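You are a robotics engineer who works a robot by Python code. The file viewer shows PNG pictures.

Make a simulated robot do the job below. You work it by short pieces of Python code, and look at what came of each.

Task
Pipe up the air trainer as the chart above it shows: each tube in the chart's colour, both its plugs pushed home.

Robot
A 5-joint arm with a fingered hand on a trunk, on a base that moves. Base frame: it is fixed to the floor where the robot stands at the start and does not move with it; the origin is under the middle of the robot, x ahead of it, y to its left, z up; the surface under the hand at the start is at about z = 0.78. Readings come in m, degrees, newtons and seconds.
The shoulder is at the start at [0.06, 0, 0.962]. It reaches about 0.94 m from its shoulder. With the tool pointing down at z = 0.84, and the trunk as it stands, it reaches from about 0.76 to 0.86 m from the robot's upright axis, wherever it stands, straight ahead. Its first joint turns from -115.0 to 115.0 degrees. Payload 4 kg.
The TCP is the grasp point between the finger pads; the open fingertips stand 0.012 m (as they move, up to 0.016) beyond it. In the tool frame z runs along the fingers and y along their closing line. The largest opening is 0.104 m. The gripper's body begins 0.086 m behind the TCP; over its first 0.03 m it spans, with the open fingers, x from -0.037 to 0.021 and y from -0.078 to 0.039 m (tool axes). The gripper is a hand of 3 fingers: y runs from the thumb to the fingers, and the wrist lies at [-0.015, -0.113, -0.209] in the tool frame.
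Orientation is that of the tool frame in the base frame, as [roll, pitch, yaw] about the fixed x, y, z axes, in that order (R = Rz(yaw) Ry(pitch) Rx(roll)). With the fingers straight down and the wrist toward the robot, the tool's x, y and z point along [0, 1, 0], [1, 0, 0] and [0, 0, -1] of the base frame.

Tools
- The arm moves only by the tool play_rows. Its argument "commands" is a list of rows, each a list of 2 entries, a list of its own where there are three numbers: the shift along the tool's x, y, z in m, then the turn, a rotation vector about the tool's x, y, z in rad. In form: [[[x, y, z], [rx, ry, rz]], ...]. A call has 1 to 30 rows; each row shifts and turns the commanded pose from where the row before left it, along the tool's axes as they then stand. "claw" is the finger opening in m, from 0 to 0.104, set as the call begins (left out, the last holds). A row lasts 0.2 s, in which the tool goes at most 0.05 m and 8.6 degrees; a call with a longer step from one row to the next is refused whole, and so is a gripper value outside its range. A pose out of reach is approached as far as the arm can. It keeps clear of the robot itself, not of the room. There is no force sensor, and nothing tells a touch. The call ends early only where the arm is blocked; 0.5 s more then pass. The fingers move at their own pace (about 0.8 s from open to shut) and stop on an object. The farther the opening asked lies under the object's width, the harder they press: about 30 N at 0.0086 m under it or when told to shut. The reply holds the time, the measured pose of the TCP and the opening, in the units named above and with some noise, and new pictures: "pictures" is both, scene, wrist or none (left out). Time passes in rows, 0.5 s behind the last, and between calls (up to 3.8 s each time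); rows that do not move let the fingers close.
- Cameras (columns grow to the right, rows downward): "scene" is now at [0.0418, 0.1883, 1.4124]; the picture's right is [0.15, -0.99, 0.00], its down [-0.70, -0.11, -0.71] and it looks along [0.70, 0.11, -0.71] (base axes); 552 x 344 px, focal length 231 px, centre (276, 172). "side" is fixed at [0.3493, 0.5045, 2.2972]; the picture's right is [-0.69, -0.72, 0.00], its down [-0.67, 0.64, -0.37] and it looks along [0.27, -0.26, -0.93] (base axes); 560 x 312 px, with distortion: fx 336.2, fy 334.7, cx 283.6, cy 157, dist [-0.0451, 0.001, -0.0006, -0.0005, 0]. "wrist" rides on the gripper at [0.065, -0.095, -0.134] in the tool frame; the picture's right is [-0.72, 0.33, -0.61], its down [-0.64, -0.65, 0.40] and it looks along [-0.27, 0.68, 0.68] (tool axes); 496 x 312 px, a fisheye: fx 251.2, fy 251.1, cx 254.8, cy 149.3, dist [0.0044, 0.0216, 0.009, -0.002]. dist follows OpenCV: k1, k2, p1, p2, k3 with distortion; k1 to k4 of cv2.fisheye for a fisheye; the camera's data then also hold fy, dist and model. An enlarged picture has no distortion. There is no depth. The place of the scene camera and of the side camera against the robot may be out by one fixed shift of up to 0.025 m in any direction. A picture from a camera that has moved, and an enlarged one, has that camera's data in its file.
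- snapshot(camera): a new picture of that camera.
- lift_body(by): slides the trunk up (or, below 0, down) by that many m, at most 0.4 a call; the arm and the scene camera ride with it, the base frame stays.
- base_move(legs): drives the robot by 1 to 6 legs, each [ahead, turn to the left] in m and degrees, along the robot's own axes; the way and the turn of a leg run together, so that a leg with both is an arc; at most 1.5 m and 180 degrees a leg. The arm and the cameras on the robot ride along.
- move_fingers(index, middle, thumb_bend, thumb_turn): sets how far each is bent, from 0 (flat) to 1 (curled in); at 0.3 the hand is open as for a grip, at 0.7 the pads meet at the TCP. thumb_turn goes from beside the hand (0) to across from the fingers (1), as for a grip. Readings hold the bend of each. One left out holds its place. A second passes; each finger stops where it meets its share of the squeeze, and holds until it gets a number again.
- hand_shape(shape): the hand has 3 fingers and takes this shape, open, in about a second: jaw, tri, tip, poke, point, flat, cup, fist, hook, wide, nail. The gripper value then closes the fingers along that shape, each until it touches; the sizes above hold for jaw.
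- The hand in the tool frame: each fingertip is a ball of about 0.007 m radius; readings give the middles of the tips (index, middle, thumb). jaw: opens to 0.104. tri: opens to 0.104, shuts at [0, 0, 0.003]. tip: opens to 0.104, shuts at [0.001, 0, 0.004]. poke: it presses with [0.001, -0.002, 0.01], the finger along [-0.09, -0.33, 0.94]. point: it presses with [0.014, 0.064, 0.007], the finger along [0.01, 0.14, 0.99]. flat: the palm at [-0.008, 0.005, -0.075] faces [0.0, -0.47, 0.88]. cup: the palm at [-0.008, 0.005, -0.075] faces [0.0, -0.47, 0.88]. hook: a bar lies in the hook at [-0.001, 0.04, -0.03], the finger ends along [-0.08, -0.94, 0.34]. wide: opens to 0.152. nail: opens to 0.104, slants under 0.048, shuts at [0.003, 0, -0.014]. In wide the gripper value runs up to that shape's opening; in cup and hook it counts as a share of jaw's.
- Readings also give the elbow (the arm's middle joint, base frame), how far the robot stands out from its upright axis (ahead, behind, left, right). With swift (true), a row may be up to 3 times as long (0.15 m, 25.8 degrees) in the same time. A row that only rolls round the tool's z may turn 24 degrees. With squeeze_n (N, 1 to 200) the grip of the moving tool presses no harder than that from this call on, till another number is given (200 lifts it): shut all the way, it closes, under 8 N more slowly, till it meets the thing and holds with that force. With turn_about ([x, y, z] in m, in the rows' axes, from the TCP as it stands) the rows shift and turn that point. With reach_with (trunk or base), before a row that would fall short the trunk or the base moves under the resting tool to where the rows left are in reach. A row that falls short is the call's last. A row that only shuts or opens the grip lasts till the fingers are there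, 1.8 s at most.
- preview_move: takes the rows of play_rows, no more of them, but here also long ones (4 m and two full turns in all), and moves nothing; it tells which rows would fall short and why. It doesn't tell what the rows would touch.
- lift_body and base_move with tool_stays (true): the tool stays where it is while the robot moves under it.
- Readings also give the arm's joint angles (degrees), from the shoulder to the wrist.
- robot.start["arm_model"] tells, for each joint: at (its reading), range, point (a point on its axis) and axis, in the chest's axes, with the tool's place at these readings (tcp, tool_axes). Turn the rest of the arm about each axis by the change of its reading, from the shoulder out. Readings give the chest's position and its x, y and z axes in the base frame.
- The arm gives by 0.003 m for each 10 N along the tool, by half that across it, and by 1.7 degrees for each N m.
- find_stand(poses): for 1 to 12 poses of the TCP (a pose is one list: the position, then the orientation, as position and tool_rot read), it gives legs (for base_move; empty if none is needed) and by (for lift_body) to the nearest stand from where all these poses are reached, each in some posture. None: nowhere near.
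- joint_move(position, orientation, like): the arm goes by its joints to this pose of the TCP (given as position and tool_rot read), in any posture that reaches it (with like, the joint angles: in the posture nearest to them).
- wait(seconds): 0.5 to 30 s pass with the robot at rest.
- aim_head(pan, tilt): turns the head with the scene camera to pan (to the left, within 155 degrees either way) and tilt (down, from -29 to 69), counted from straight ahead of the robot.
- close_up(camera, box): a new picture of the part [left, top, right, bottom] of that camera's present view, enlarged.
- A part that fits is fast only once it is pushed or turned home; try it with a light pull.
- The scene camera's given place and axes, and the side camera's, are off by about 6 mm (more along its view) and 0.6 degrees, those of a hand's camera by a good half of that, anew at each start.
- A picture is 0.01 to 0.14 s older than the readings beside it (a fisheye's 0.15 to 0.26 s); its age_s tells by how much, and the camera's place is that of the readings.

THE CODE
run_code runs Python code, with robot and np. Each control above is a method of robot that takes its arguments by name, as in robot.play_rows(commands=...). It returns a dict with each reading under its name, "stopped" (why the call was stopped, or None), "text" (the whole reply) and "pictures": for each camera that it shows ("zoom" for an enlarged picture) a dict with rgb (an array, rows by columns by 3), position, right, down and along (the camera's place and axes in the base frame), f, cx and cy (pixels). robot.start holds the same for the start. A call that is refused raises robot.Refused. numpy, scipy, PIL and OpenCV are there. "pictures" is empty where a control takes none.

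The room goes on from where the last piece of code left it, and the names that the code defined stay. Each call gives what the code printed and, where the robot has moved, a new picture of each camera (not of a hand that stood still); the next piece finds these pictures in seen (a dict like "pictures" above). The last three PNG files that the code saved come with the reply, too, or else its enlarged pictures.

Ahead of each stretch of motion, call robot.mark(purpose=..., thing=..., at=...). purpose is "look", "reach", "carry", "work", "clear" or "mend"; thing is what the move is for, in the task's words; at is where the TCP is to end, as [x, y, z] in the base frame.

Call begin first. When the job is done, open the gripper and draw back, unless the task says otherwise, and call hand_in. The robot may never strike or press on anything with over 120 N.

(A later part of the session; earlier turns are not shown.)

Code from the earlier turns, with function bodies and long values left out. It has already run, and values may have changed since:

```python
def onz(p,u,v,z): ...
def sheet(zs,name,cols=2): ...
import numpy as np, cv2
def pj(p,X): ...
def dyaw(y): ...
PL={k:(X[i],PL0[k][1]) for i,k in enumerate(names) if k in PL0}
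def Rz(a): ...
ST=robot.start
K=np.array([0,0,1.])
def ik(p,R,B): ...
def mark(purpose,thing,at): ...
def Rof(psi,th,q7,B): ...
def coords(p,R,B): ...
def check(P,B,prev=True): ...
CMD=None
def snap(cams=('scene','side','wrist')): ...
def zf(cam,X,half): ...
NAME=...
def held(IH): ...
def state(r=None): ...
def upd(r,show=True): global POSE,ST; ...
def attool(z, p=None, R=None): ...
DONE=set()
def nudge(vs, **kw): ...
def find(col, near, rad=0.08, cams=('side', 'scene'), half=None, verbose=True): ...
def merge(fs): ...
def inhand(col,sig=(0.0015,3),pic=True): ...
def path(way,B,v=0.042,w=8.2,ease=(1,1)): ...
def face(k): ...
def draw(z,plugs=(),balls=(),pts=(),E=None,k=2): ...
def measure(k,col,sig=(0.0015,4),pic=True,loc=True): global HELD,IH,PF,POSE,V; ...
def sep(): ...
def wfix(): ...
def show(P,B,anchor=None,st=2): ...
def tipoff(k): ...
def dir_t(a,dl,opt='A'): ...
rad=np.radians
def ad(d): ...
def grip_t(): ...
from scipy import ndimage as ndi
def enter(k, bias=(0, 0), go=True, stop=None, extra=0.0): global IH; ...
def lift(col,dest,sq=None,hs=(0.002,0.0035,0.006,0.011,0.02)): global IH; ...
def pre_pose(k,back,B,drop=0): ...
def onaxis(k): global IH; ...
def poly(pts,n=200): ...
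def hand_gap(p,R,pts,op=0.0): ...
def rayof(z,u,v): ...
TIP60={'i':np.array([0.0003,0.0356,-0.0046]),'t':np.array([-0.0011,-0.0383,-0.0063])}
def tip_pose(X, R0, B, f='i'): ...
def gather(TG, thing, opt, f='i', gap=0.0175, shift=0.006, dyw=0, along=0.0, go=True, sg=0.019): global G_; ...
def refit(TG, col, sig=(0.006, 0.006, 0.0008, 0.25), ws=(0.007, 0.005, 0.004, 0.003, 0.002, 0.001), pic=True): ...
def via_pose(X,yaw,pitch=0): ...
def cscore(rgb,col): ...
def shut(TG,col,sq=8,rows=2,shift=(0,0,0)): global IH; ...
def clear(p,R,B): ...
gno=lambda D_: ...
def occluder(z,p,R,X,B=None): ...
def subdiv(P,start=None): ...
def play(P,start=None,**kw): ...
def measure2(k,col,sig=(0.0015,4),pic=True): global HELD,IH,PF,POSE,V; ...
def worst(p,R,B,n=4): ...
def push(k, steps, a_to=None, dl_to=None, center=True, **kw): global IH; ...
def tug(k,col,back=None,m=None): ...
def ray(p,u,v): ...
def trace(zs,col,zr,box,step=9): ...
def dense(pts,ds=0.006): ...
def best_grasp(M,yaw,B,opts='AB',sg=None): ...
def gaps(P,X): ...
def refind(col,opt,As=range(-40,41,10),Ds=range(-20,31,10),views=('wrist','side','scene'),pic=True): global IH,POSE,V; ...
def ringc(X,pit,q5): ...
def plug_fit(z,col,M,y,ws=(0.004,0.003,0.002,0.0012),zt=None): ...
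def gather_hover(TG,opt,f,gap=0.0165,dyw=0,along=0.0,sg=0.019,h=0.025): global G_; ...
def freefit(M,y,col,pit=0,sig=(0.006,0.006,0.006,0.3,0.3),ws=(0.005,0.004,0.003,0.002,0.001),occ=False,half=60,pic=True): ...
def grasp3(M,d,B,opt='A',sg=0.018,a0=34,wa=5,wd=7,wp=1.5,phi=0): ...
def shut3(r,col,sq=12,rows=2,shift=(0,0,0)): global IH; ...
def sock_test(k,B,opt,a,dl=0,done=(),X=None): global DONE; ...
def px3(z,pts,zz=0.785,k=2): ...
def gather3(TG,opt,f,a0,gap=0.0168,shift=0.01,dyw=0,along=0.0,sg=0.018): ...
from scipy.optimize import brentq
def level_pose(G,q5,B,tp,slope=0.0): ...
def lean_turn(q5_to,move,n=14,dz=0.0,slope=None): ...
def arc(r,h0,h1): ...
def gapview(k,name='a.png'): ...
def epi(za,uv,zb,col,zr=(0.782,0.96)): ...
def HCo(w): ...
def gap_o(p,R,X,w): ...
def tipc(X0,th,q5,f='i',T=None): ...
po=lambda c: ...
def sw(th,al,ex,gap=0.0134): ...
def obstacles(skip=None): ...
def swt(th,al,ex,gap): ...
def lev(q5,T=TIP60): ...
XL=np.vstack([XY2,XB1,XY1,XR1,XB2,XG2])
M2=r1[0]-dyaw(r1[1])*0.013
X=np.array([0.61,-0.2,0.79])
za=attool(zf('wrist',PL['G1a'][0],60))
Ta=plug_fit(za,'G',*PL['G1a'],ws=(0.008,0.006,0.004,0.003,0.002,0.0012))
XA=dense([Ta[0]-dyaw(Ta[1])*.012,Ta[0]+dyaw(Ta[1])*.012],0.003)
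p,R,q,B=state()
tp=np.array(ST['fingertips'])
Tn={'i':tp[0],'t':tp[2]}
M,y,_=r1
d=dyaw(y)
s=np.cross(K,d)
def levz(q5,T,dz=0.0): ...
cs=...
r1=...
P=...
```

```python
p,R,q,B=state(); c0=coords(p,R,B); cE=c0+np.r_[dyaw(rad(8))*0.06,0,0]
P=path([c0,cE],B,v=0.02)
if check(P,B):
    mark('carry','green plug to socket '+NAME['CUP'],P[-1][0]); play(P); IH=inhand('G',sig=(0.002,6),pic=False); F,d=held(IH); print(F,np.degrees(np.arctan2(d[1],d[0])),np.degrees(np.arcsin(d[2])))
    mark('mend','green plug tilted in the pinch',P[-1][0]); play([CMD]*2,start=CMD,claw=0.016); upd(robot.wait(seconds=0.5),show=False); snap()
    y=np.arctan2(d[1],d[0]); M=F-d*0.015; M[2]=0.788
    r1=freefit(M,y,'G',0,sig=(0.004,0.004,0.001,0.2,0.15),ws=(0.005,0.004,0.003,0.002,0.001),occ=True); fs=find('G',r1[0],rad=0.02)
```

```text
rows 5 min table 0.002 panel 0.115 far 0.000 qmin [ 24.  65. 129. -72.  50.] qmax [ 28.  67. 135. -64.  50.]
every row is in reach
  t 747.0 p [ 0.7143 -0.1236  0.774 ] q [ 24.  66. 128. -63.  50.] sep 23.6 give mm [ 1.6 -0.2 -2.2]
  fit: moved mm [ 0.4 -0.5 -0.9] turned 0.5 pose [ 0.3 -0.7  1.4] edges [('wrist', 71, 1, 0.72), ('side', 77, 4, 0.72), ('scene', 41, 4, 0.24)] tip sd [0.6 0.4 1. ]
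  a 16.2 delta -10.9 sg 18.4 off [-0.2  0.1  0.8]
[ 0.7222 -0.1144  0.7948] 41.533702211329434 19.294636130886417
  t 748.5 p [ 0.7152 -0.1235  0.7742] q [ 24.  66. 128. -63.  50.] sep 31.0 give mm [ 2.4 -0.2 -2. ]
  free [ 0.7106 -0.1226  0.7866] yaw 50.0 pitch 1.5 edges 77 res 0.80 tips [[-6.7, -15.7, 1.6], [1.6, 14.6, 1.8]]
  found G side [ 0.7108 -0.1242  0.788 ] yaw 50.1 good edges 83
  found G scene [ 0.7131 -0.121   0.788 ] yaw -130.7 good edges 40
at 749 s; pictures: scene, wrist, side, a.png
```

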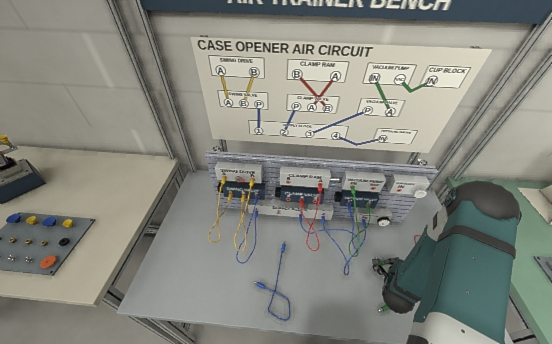

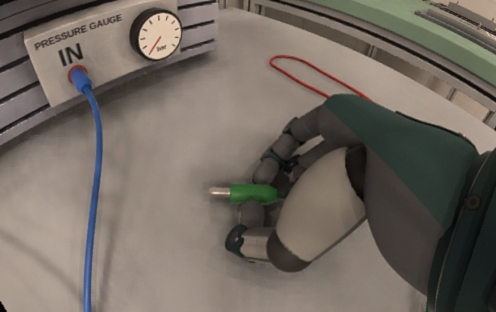

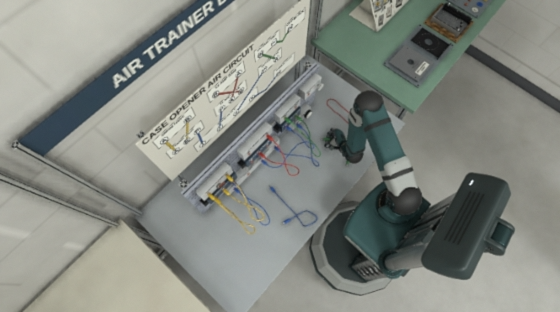

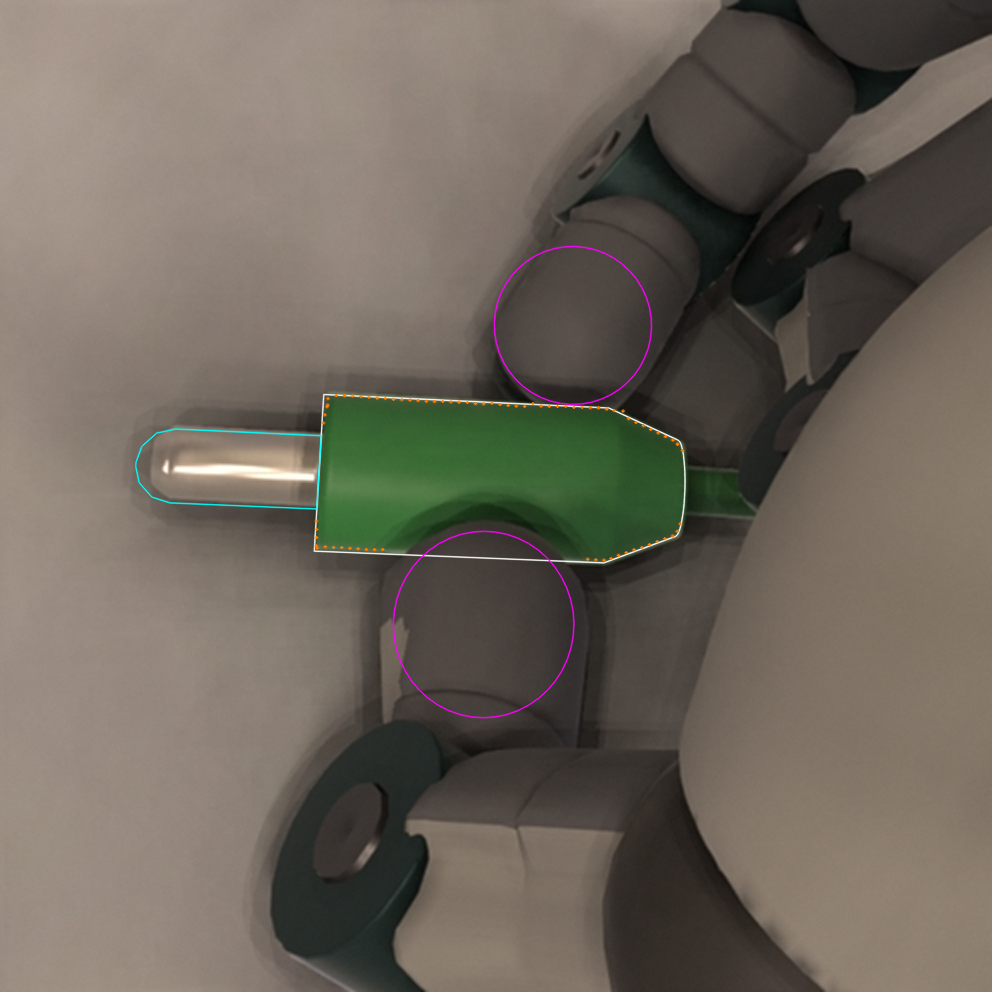

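```python
k='CUP'; shut3(r1,'G',sq=14,shift=(0.3,0.3,0.0))
if lift('G',k,sq=16):
    for a in(20,26,32,38): print(a,sock_test(k,B,'B',a,dl=ad(IH[1])[1]),sock_test(k,B,'B',a,dl=0))
    p,R,q,B=state(); c0=coords(p,R,B); cp=pre_pose(k,0.028,B,drop=7)
    way=[c0,via_pose([0.76,-0.115,0.93],22,0),cp]; print([np.r_[w[:3].round(3),np.degrees(w[3:]).round(0)] for w in way])
    P=path(way,B,v=0.032,w=7); ok=check(P,B); print(gaps(P,XL)); show(P,B)
```

```text
t 750.0 p [ 0.7136 -0.1222  0.7742] q [ 24.  66. 128. -63.  50.] sep 22.7 give mm [ 1.   0.8 -2. ]
  sep 22.7 [[0.0037, 0.0092, -0.0148], [0.0024, -0.0134, -0.0156]]
  fit: moved mm [-0.2  0.2 -0.8] turned 6.1 pose [ 0.8 -1.1  1.3] edges [('wrist', 76, 2, 3.38), ('side', 79, 2, 0.55), ('scene', 38, 4, 0.42)] tip sd [0.5 0.5 1.3]
  a 37.2 delta -3.0 sg 18.1 off [-0.8  0.1  1.1]
  t 751.5 p [ 0.7137 -0.1227  0.7938] q [ 24.  62. 131. -62.  50.] sep 21.2 give mm [ 1.   0.3 -2.3]
  fit: moved mm [-0.4  0.3  1.6] turned 1.4 pose [ 0.5 -0.7  1.5] edges [('wrist', 77, 2, 1.1), ('side', 74, 5, 0.96), ('scene', 28, 14, 0.35)] tip sd [0.4 0.7 1.2]
  a 38.2 delta -4.0 sg 18.7 off [-1.3  0.3  1.7]
20 ([(1, 111, 1), (28, 108, 1)], array([ 18.,  32., 100.,  34.,  83.]), 0) ([(-2, 111, 1), (25, 108, 1)], array([ 18.,  31., 102.,  30.,  80.]), 0)
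26 ([(4, 111, 1), (28, 108, 1)], array([ 18.,  30., 105.,  26.,  87.]), 0) ([(0, 110, 1), (25, 107, 1)], array([ 18.,  29., 107.,  22.,  83.]), 0)
32 ([(7, 111, 1), (29, 108, 1)], array([ 18.,  29., 109.,  18.,  91.]), 0) ([(3, 110, 1), (26, 107, 1)], array([ 18.,  28., 111.,  14.,  87.]), 0)
38 ([(9, 111, 1), (29, 108, 1)], array([ 18.,  28., 113.,  11.,  94.]), 0) ([(6, 110, 1), (26, 107, 1)], array([ 18.,  27., 115.,   6.,  90.]), 0)
[array([  0.714,  -0.123,   0.795, 130.   ,  50.   ]), array([  0.766,  -0.111,   0.919, 143.   ,  71.   ]), array([  0.816,  -0.122,   1.018, 156.   ,  89.   ])]
rows 10 min table 0.032 panel 0.027 far 0.000 qmin [ 19.  25. 114. -59.  52.] qmax [ 23.  59. 133.  17.  89.]
every row is in reach
[40, 49, 62, 59, 44, 45, 62, 84, 101, 111]
[ 0.719 -0.121  0.808] [ 23.  59. 132. -59.  52.] [0.032 0.099] head 33 pitch -2 
[ 0.739 -0.114  0.859] [ 22.  47. 133. -43.  61.] [0.078 0.082] head 29 pitch 0 
[ 0.763 -0.111  0.913] [ 20.  36. 131. -24.  70.] [0.127 0.057] head 23 pitch 0 
[ 0.788 -0.113  0.965] [ 20.  28. 125.  -4.  79.] [0.176 0.065] head 16 pitch -2 
[ 0.811 -0.12   1.009] [ 19.  26. 116.  13.  87.] [0.217 0.034] head 10 pitch -5 
[ 0.816 -0.122  1.018] [ 19.  25. 114.  17.  89.] [0.226 0.027] head 9 pitch -6
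at 752 s; pictures: scene, wrist, side, a.png, b.png
```

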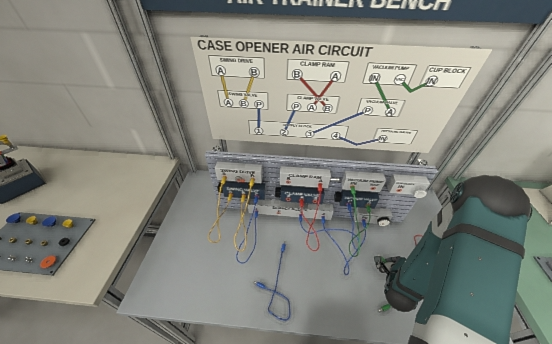

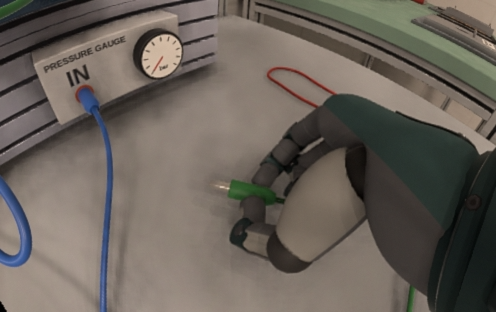

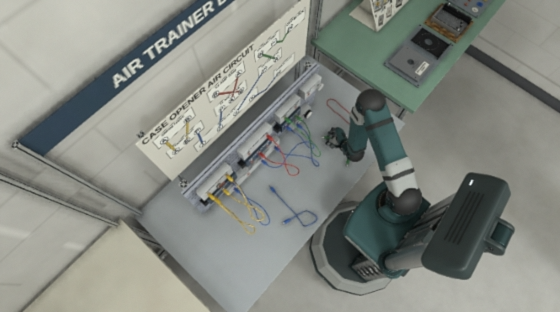

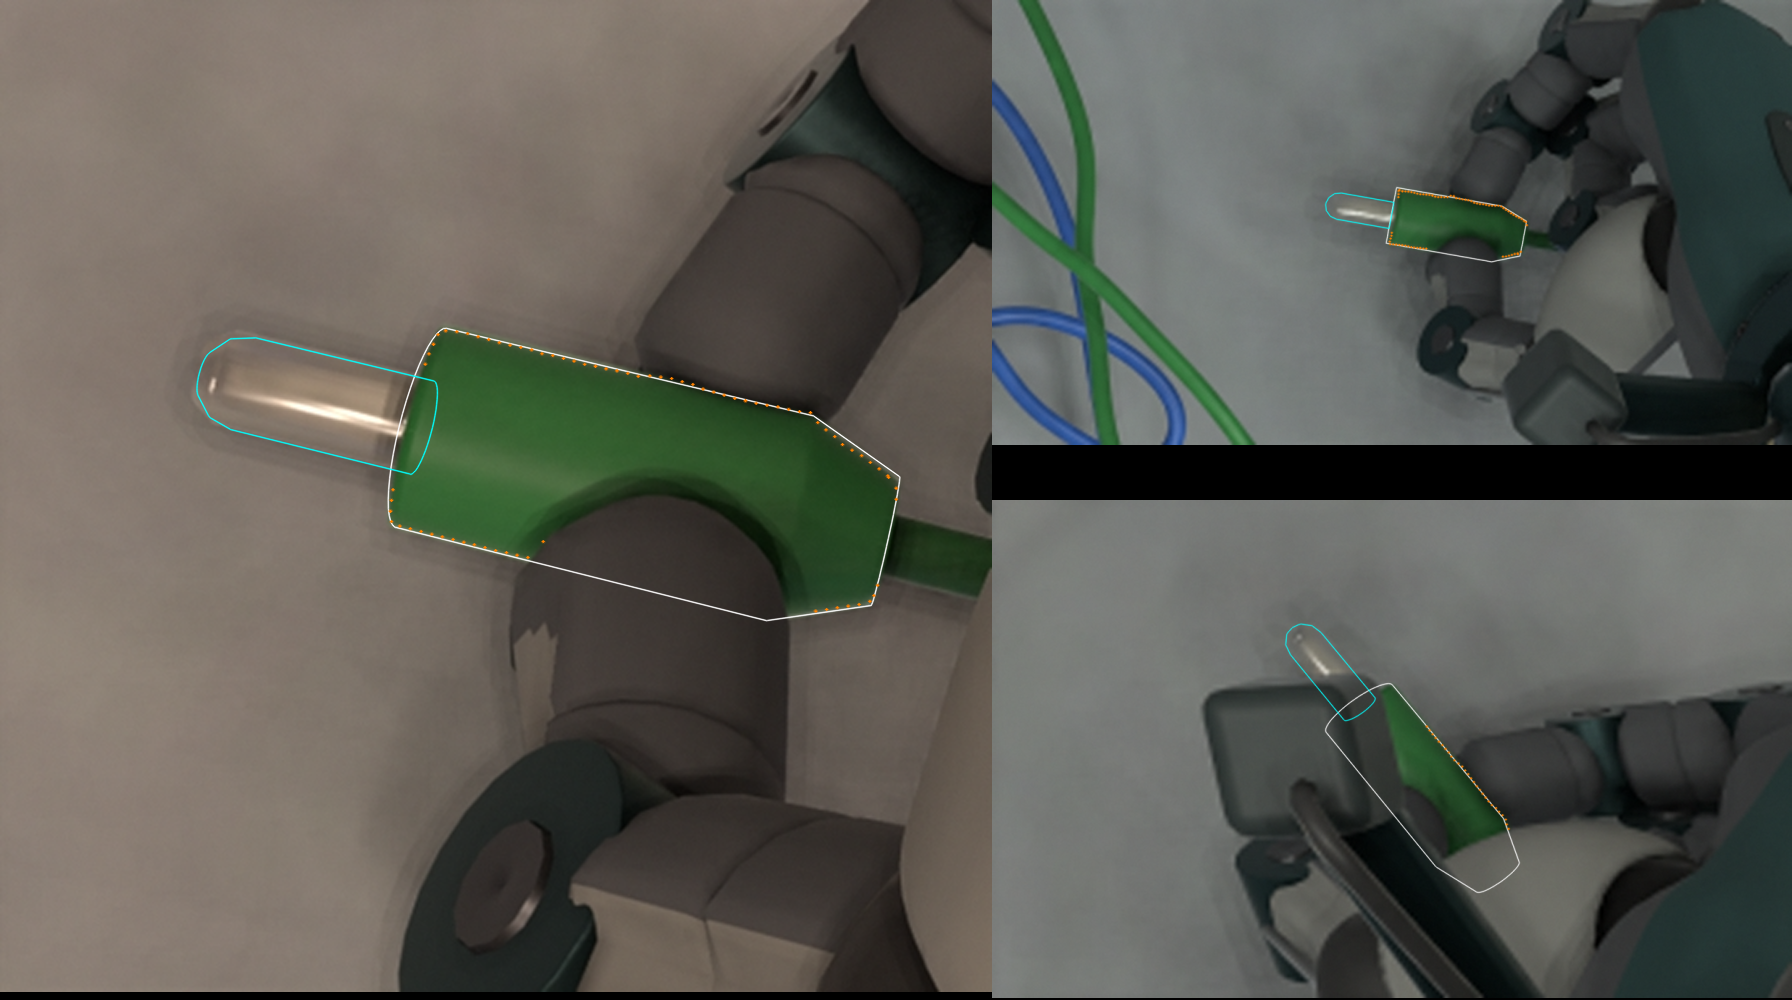

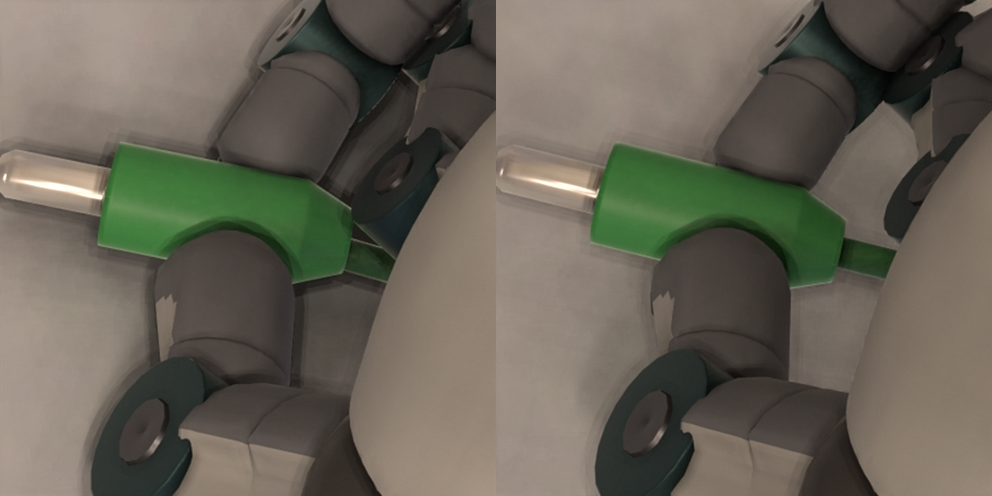

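```python
if ok:
    mark('carry','plug to socket '+NAME[k],P[-1][0]); play(P,start=CMD); wfix()
    if sep()>17:
        g,sg=grip_t(); a,dl,opt=ad(IH[1]); n=dir_t(a-6,dl,opt); IH=(g+n*sg,n); measure(k,'G',sig=(0.002,10))
    else: print('LOST')
```

```text
t 754.0 p [ 0.8171 -0.1206  1.0153] q [ 19.  26. 114.  17.  89.] sep 21.2 give mm [ 1.1  1.1 -3.1]
  localize [('VPV', 0.7), ('CUP', 0.7)] shift mm [-0.2 -0.9  0.9] deg [ 0.03 -0.01 -0.03] res [-0.1  0.1  0.1 -0.2]
  fit: moved mm [-0.1 -0.3  0.3] turned 1.7 pose [ 0.  -0.   0.2] edges [('wrist', 74, 3, 1.07), ('side', 16, 22, 0.29), ('scene', 39, 7, 0.7)] tip sd [0.3 0.3 0.7]
  a 30.4 delta -4.0 sg 18.5 off [-1.3 -0.   2.2]
  tip off [-12.1   0.3  -1.8] face off [-27.1   0.4  -2. ] dir deg [-0.5  0.8]
at 754 s; pictures: scene, wrist, side, a.png
```

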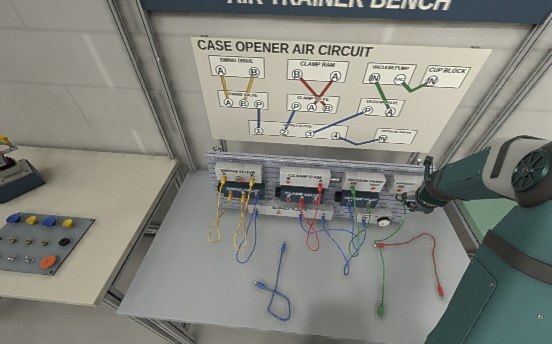

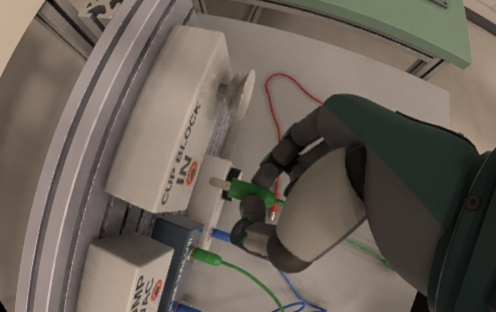

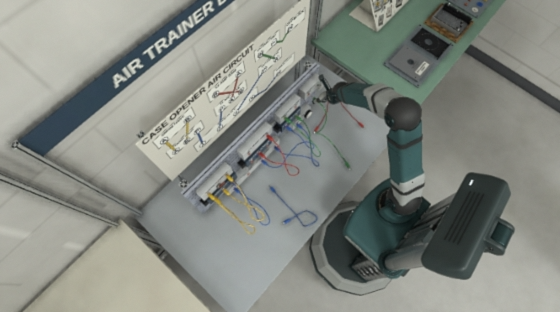

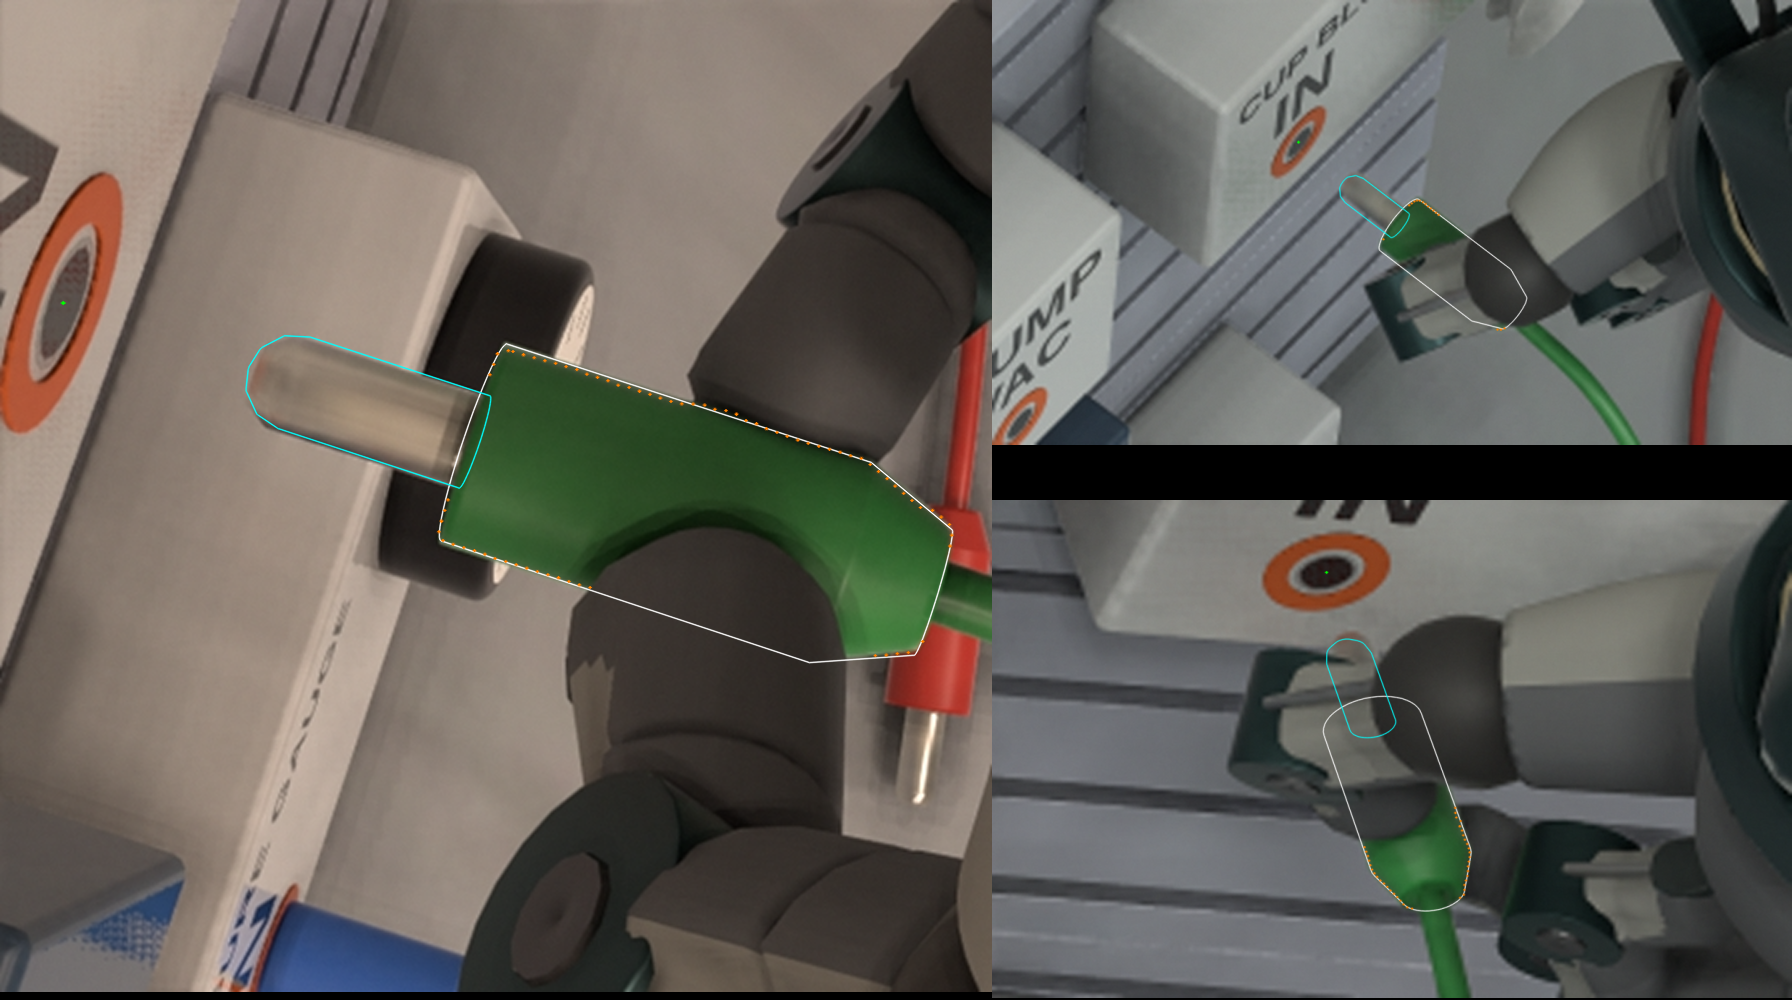

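```python
enter(k); onaxis(k); print(face(k).round(1),tipoff(k).round(1))
nudge([[2.5,0,0]]*3); wfix(); measure(k,'G',sig=(0.0015,3)); print(np.round(clear(*state()[:2],B)[:2],4))
```

```text
rows 5 min table 0.225 panel 0.013 far 0.000 qmin [ 19.  26. 110.  19.  88.] qmax [ 19.  28. 112.  20.  89.]
every row is in reach
  t 755.9 p [ 0.8337 -0.1203  1.0184] q [ 19.  28. 110.  19.  89.] sep 21.2 give mm [-0.2  0.4 -0.1]
[-10.1   0.2  -0. ] [ 4.9  0.  -0. ]
  t 756.8 p [ 0.8382 -0.1196  1.018 ] q [ 18.  28. 109.  20.  89.] sep 21.8 give mm [-3.2  0.7 -0.5]
  localize [('VPV', 0.7), ('CUP', 2.0)] shift mm [ 0.3 -1.2  0.3] deg [ 0.02  0.   -0.07] res [-0.3 -0.   0.7 -0.2]
  fit: moved mm [-0.7 -0.3 -1.2] turned 4.2 pose [ 0.1 -0.   0.2] edges [('wrist', 73, 2, 1.05), ('side', 26, 21, 0.34), ('scene', 45, 3, 0.85)] tip sd [0.2 0.3 0.7]
  a 34.3 delta -2.8 sg 17.5 off [-0.8  0.   1.1]
  tip off [ 8.5  0.1 -1.3] face off [-6.5 -0.2 -0.4] dir deg [ 1.2 -3.6]
[0.2254 0.0098]
at 757 s; pictures: scene, wrist, side, a.png
```

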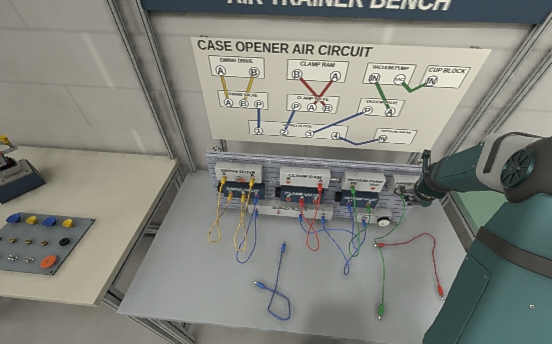

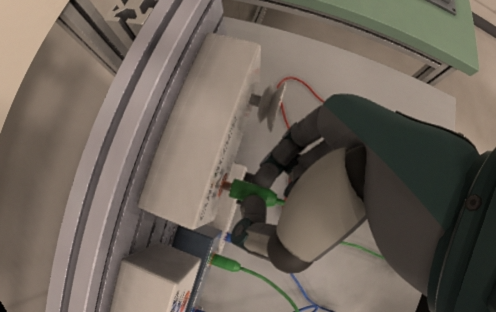

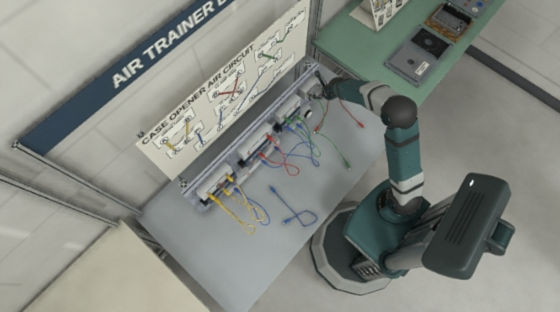

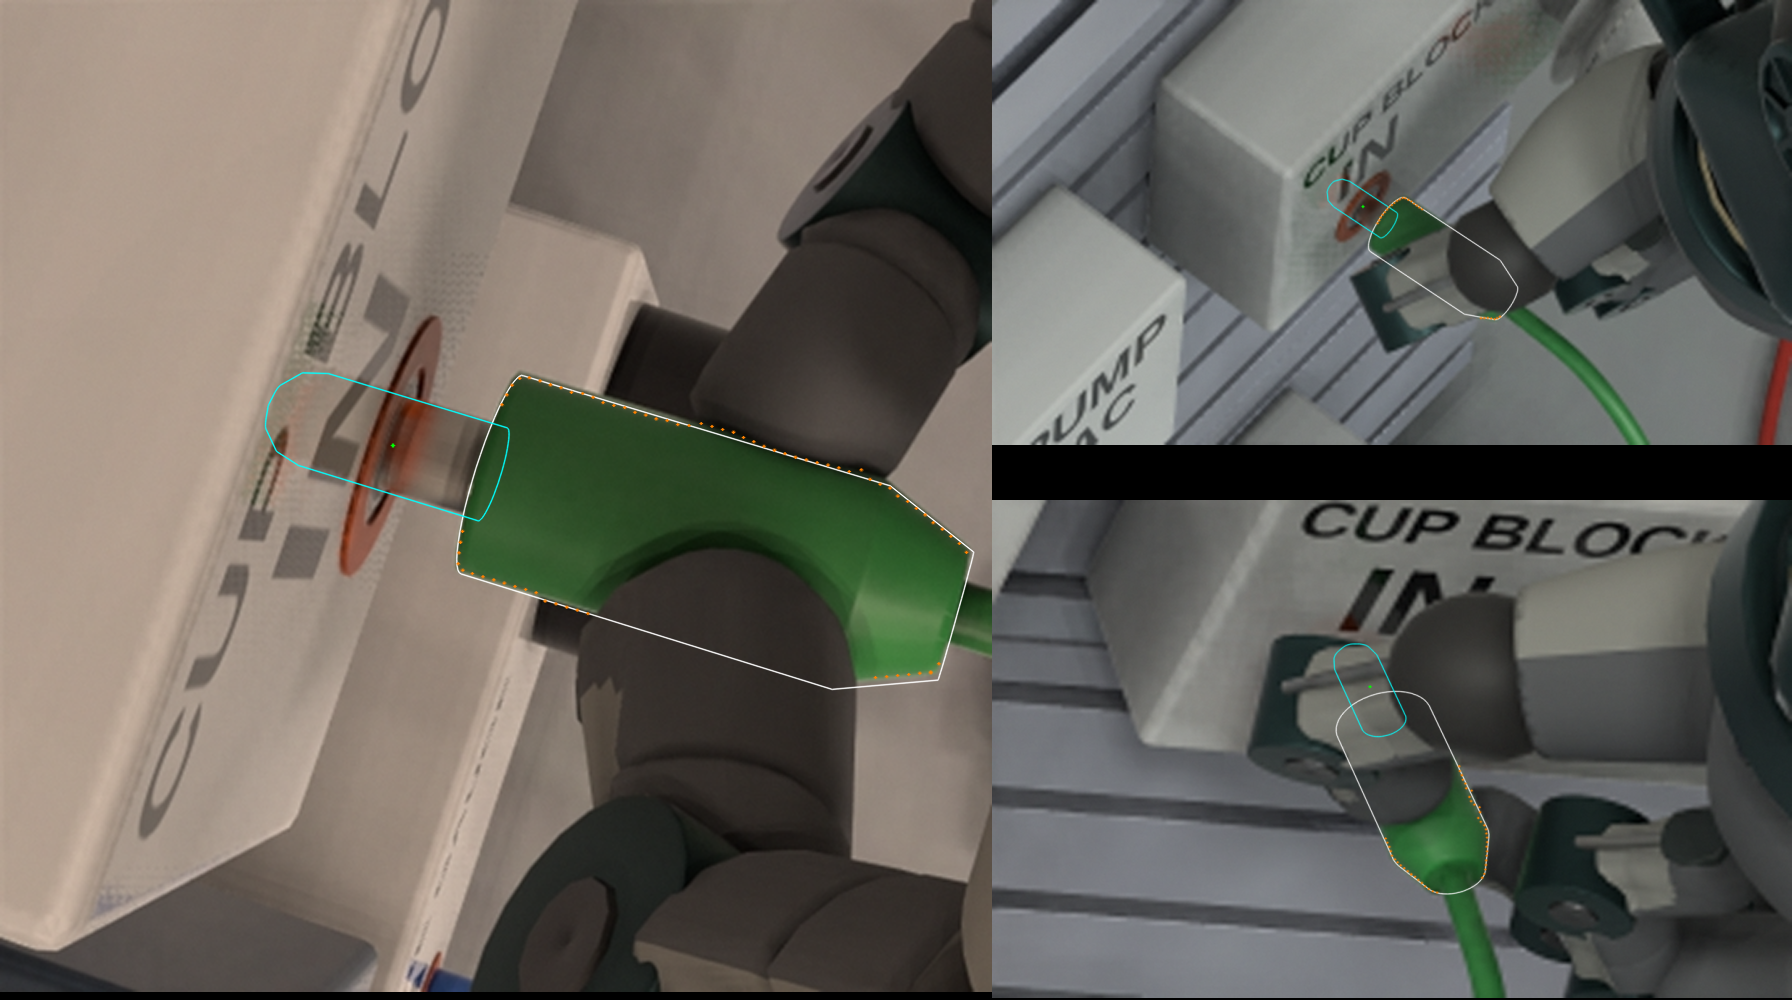

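```python
push(k,[1.5,3.2,3.3,3.4],a_to=36,claw=0.0,squeeze_n=27); upd(robot.wait(seconds=0.5),show=False); wfix(); measure(k,'G',sig=(0.002,3)); print(np.round(clear(*state()[:2],B)[:2],4)); gapview(k,'b.png')
```

```text
t 758.0 p [ 0.8472 -0.1179  1.0168] q [ 18.  29. 110.  14.  93.] sep 20.9 give mm [-6.6  1.5 -1.5]
  localize [('CUP', 2.0)] shift mm [ 0.6 -1.2  0.1] deg [ 0.  0. -0.] res [-0.1 -0.3]
  fit: moved mm [-1.4  0.3 -2. ] turned 2.5 pose [ 0.2 -0.1  0.3] edges [('wrist', 68, 3, 1.12), ('side', 24, 20, 0.34), ('scene', 33, 11, 0.91)] tip sd [0.2 0.3 0.8]
  a 38.0 delta -2.2 sg 16.0 off [-0.2 -0.2  0.2]
  tip off [14.8 -0.3 -1.9] face off [-0.2 -0.2 -1.1] dir deg [-0.3 -3. ]
[0.2232 0.0053]
at 759 s; pictures: scene, wrist, side, a.png, b.png
```

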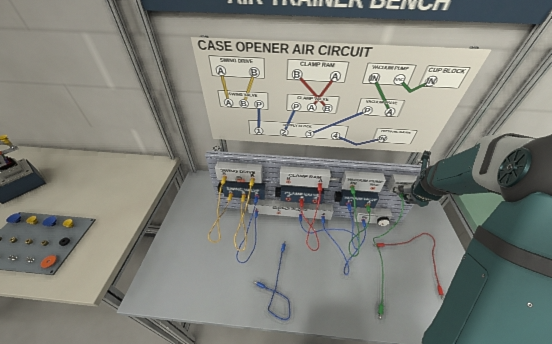

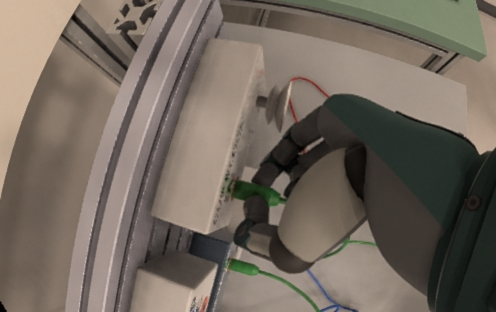

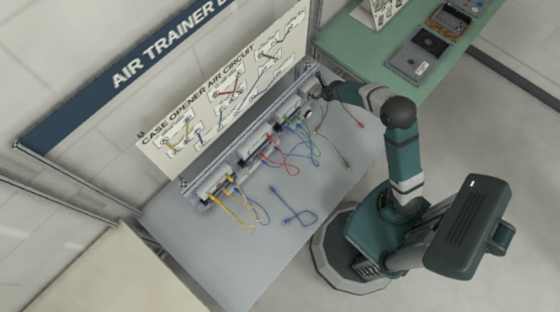

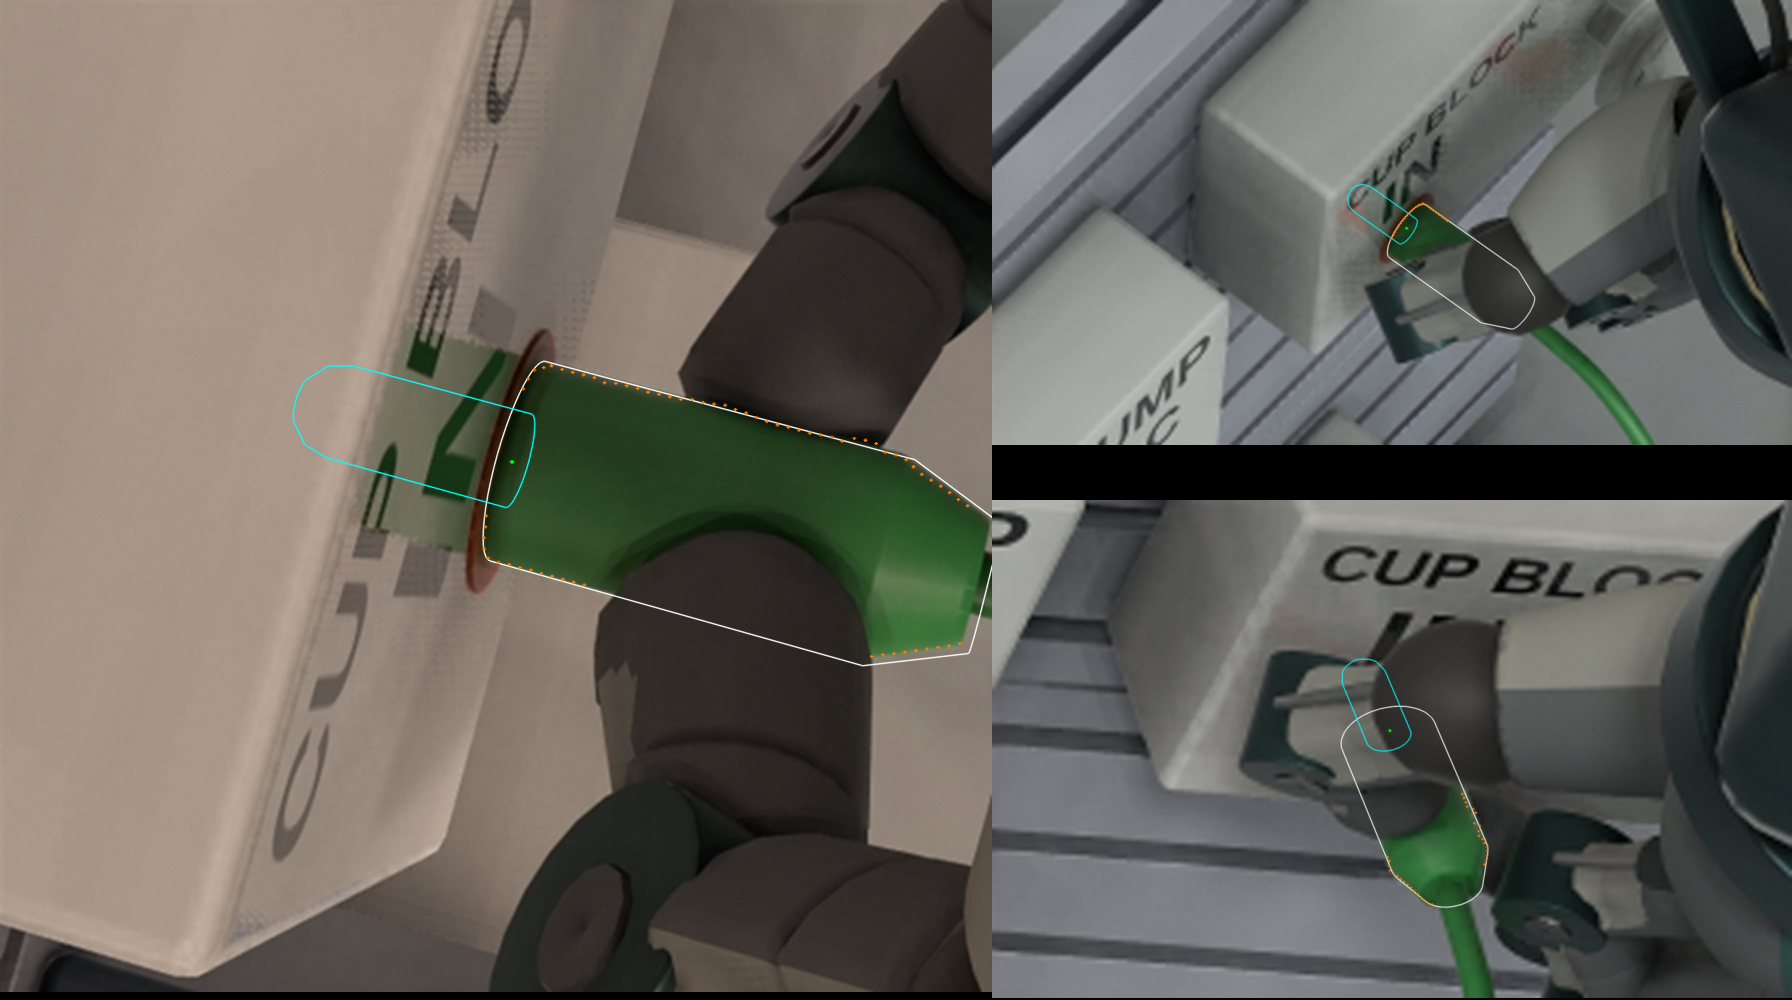

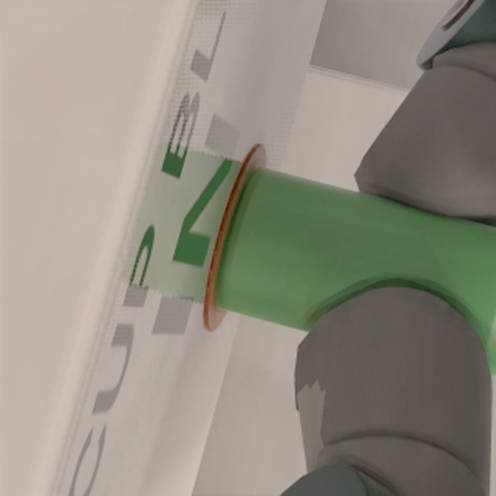

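```python
tug(k,'G',back=12.5,m=measure); print(len(DONE))
X=np.array((0.68,-0.17,0.82)); Zs=zf('side',X,58); Zc=zf('scene',X,80); sheet([draw(Zs,k=2)],'b.png',1); sheet([draw(Zc,k=2)],'c.png',1)
fg=find('G',np.array([0.555,-0.10,0.788]),rad=0.05); fr1=find('R',np.array([0.78,-0.13,0.788]),rad=0.05); fr2=find('R',np.array([0.65,-0.30,0.788]),rad=0.05); gapview(k)
```

```text
t 759.5 p [ 0.8445 -0.1185  1.0176] q [ 18.  28. 112.  13.  93.] sep 21.4 give mm [ 3.1  1.3 -0.6]
  localize [('VPV', 2.0), ('CUP', 2.0)] shift mm [ 0.8 -0.9  0.1] deg [ 0.    0.   -0.02] res [-0.2 -0.1  0.  -0.2]
  fit: moved mm [ 2.  -0.3  2.6] turned 1.7 pose [-0.2 -0.2  0.2] edges [('wrist', 75, 2, 1.07), ('side', 27, 21, 0.45), ('scene', 41, 4, 0.83)] tip sd [0.2 0.3 0.7]
  a 37.7 delta -0.6 sg 17.7 off [-0.9 -0.3  1.2]
  tip off [14.8 -0.6 -2.3] face off [-0.1 -0.1 -1.4] dir deg [-1.7 -3.5]
  holds CUP
15
  found G side [ 0.5521 -0.098   0.788 ] yaw 164.7 good edges 100
  found G scene [ 0.5529 -0.0986  0.788 ] yaw 165.5 good edges 97
  found R side [ 0.7844 -0.1294  0.788 ] yaw 103.2 good edges 62
  found R scene [ 0.7845 -0.1296  0.788 ] yaw 103.3 good edges 88
  found R side [ 0.647  -0.3061  0.788 ] yaw 176.3 good edges 92
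  found R scene [ 0.6473 -0.3065  0.788 ] yaw 176.1 good edges 95
at 760 s; pictures: scene, wrist, side, b.png, c.png, a.png
```

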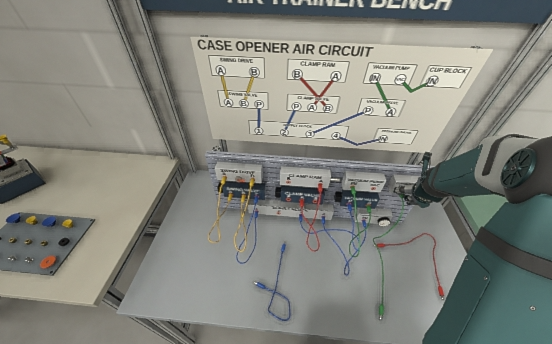

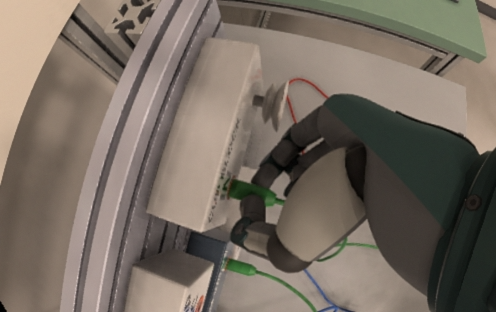

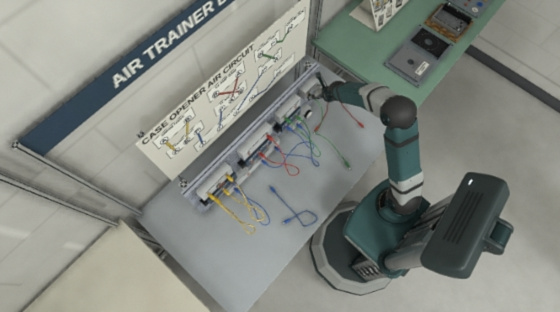

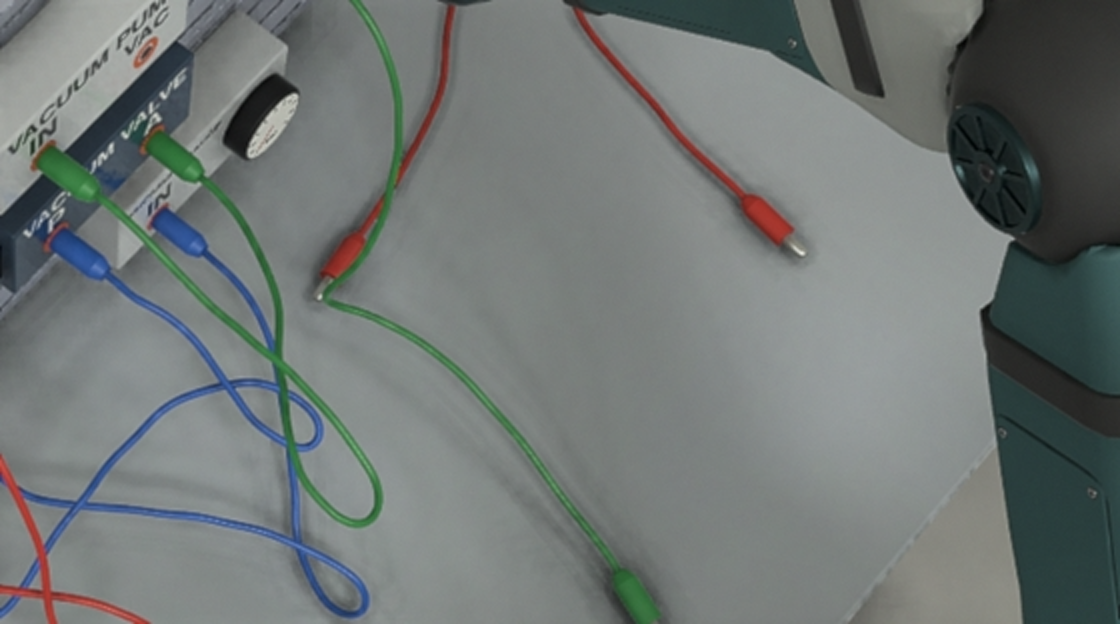

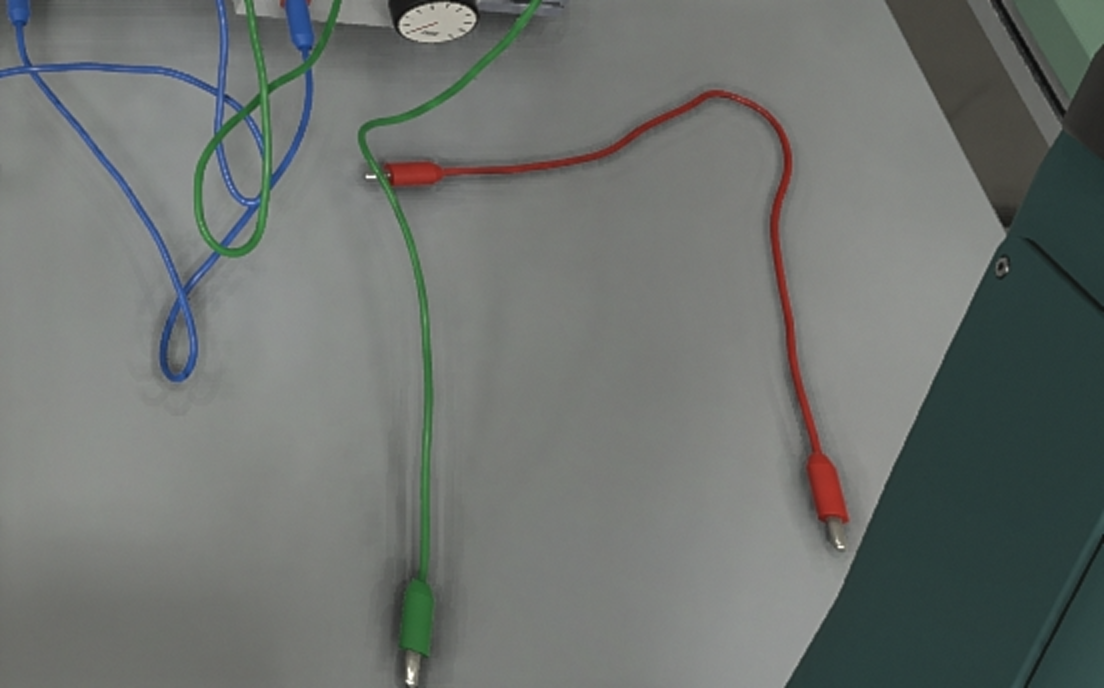

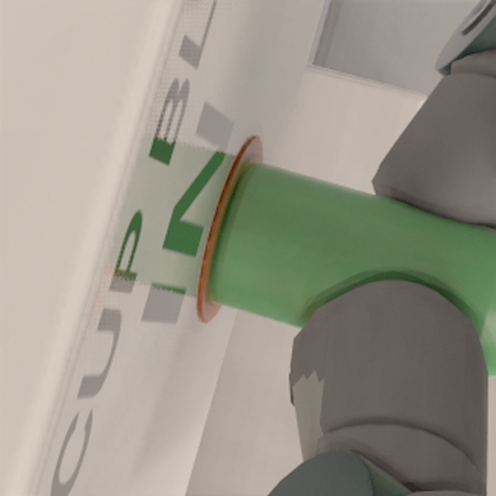

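```python
def epi2(za,uv,zb,col,zr=(0.782,1.04)):
    A,Bq=onz(za,uv[0]/2,uv[1]/2,zr[0]),onz(za,uv[0]/2,uv[1]/2,zr[1]); X=A+(Bq-A)*np.linspace(0,1,600)[:,None]
    Dm=ndi.gaussian_filter(np.clip(cscore(zb['rgb'],col),0,1.5),0.8); s=ndi.map_coordinates(Dm,(pj(zb,X)[:,::-1]-.5).T,order=1)
    i=[j for j in range(600) if s[j]>0.5 and s[j]==s[max(0,j-8):j+9].max()]; return [X[j].round(3).tolist() for j in i]
for uv in((600,545),(560,492),(520,437),(470,378),(420,340),(370,313),(330,298),(362,255),(392,190),(398,110),(380,45)): print(uv,epi2(Zs,uv,Zc,'G'))
PL['G1a']=merge(fg); PL['R2l']=merge(fr1); PL['R2r']=merge(fr2)
M,y=PL['G1a']; d=dyaw(y); s=np.cross(K,d); piv=np.array([0.70,-0.112,0.788]); B=state()[3]
def swt(th,al,ex,gap):   # the finger on the plug's right (gap<0) or left
    Mx=piv+Rz(rad(th))@(M-piv); dd=dyaw(y+rad(th+ex)); return Mx+dd*al+np.cross(K,dd)*gap+K*0.0018
way=[(swt(0,0.006,0,-0.0168),48),(swt(7,0.007,5,-0.0134),48),(swt(15,0.007,9,-0.0134),48),(swt(22,0.006,10,-0.0134),48)]
for X_,q5 in way:
    c_=tipc(X_,lev(q5),q5,'t'); pp=po(c_); print(X_.round(4),q5,round(lev(q5)),np.degrees(ik(*pp,B)[0]).round(0),'index',(pp[0]+pp[1]@TIP60['i']).round(3),'head %.0f'%(np.degrees(np.arctan2(pp[1][1,1],pp[1][0,1]))+270),round(clear(*pp,B)[0],4))
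for opt in 'AB': print(opt,[sock_test('VPV',B,opt,a) for a in(22,32)])
```

```text
(600, 545) [[0.583, -0.105, 0.791]]
(560, 492) [[0.612, -0.103, 0.812]]
(520, 437) [[0.643, -0.103, 0.831]]
(470, 378) [[0.674, -0.091, 0.871], [0.671, -0.086, 0.885], [0.668, -0.08, 0.898], [0.665, -0.074, 0.911], [0.662, -0.069, 0.924], [0.659, -0.064, 0.935]]
(420, 340) [[0.725, -0.124, 0.787], [0.721, -0.117, 0.804], [0.717, -0.11, 0.819], [0.713, -0.104, 0.835], [0.71, -0.098, 0.849], [0.669, -0.028, 1.016]]
(370, 313) [[0.741, -0.096, 0.836], [0.712, -0.05, 0.947]]
(330, 298) [[0.76, -0.087, 0.838], [0.749, -0.07, 0.88], [0.705, -0.005, 1.037]]
(362, 255) [[0.746, -0.086, 0.908]]
(392, 190) [[0.747, -0.101, 0.954]]
(398, 110) [[0.764, -0.116, 0.99]]
(380, 45) []
[ 0.551  -0.0805  0.7898] 48 129 [ 33.  74. 146. -92.  48.] index [ 0.581 -0.148  0.792] head 202 0.0109
[ 0.5456 -0.1027  0.7898] 48 129 [ 37.  74. 146. -91.  48.] index [ 0.57  -0.172  0.792] head 198 0.0109
[ 0.5449 -0.1248  0.7898] 48 129 [ 41.  73. 145. -89.  48.] index [ 0.565 -0.196  0.792] head 194 0.0109
[ 0.5484 -0.1435  0.7898] 48 129 [ 43.  71. 144. -86.  48.] index [ 0.566 -0.215  0.792] head 192 0.0109
A [([(-1, 6, 3), (5, 3, 3)], array([   3.,   30.,  103.,   30., -111.]), 0), ([(3, 5, 10), (7, 7, 3)], array([   3.,   27.,  110.,   17., -118.]), 0)]
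B [([(13, 38, 5), (18, 40, 5)], array([ 10.,  27., 109.,  26.,  90.]), 0), ([(14, 38, 5), (22, 40, 5)], array([ 10.,  25., 116.,  13.,  96.]), 0)]
at 760 s; pictures: none, as the robot has not moved
```

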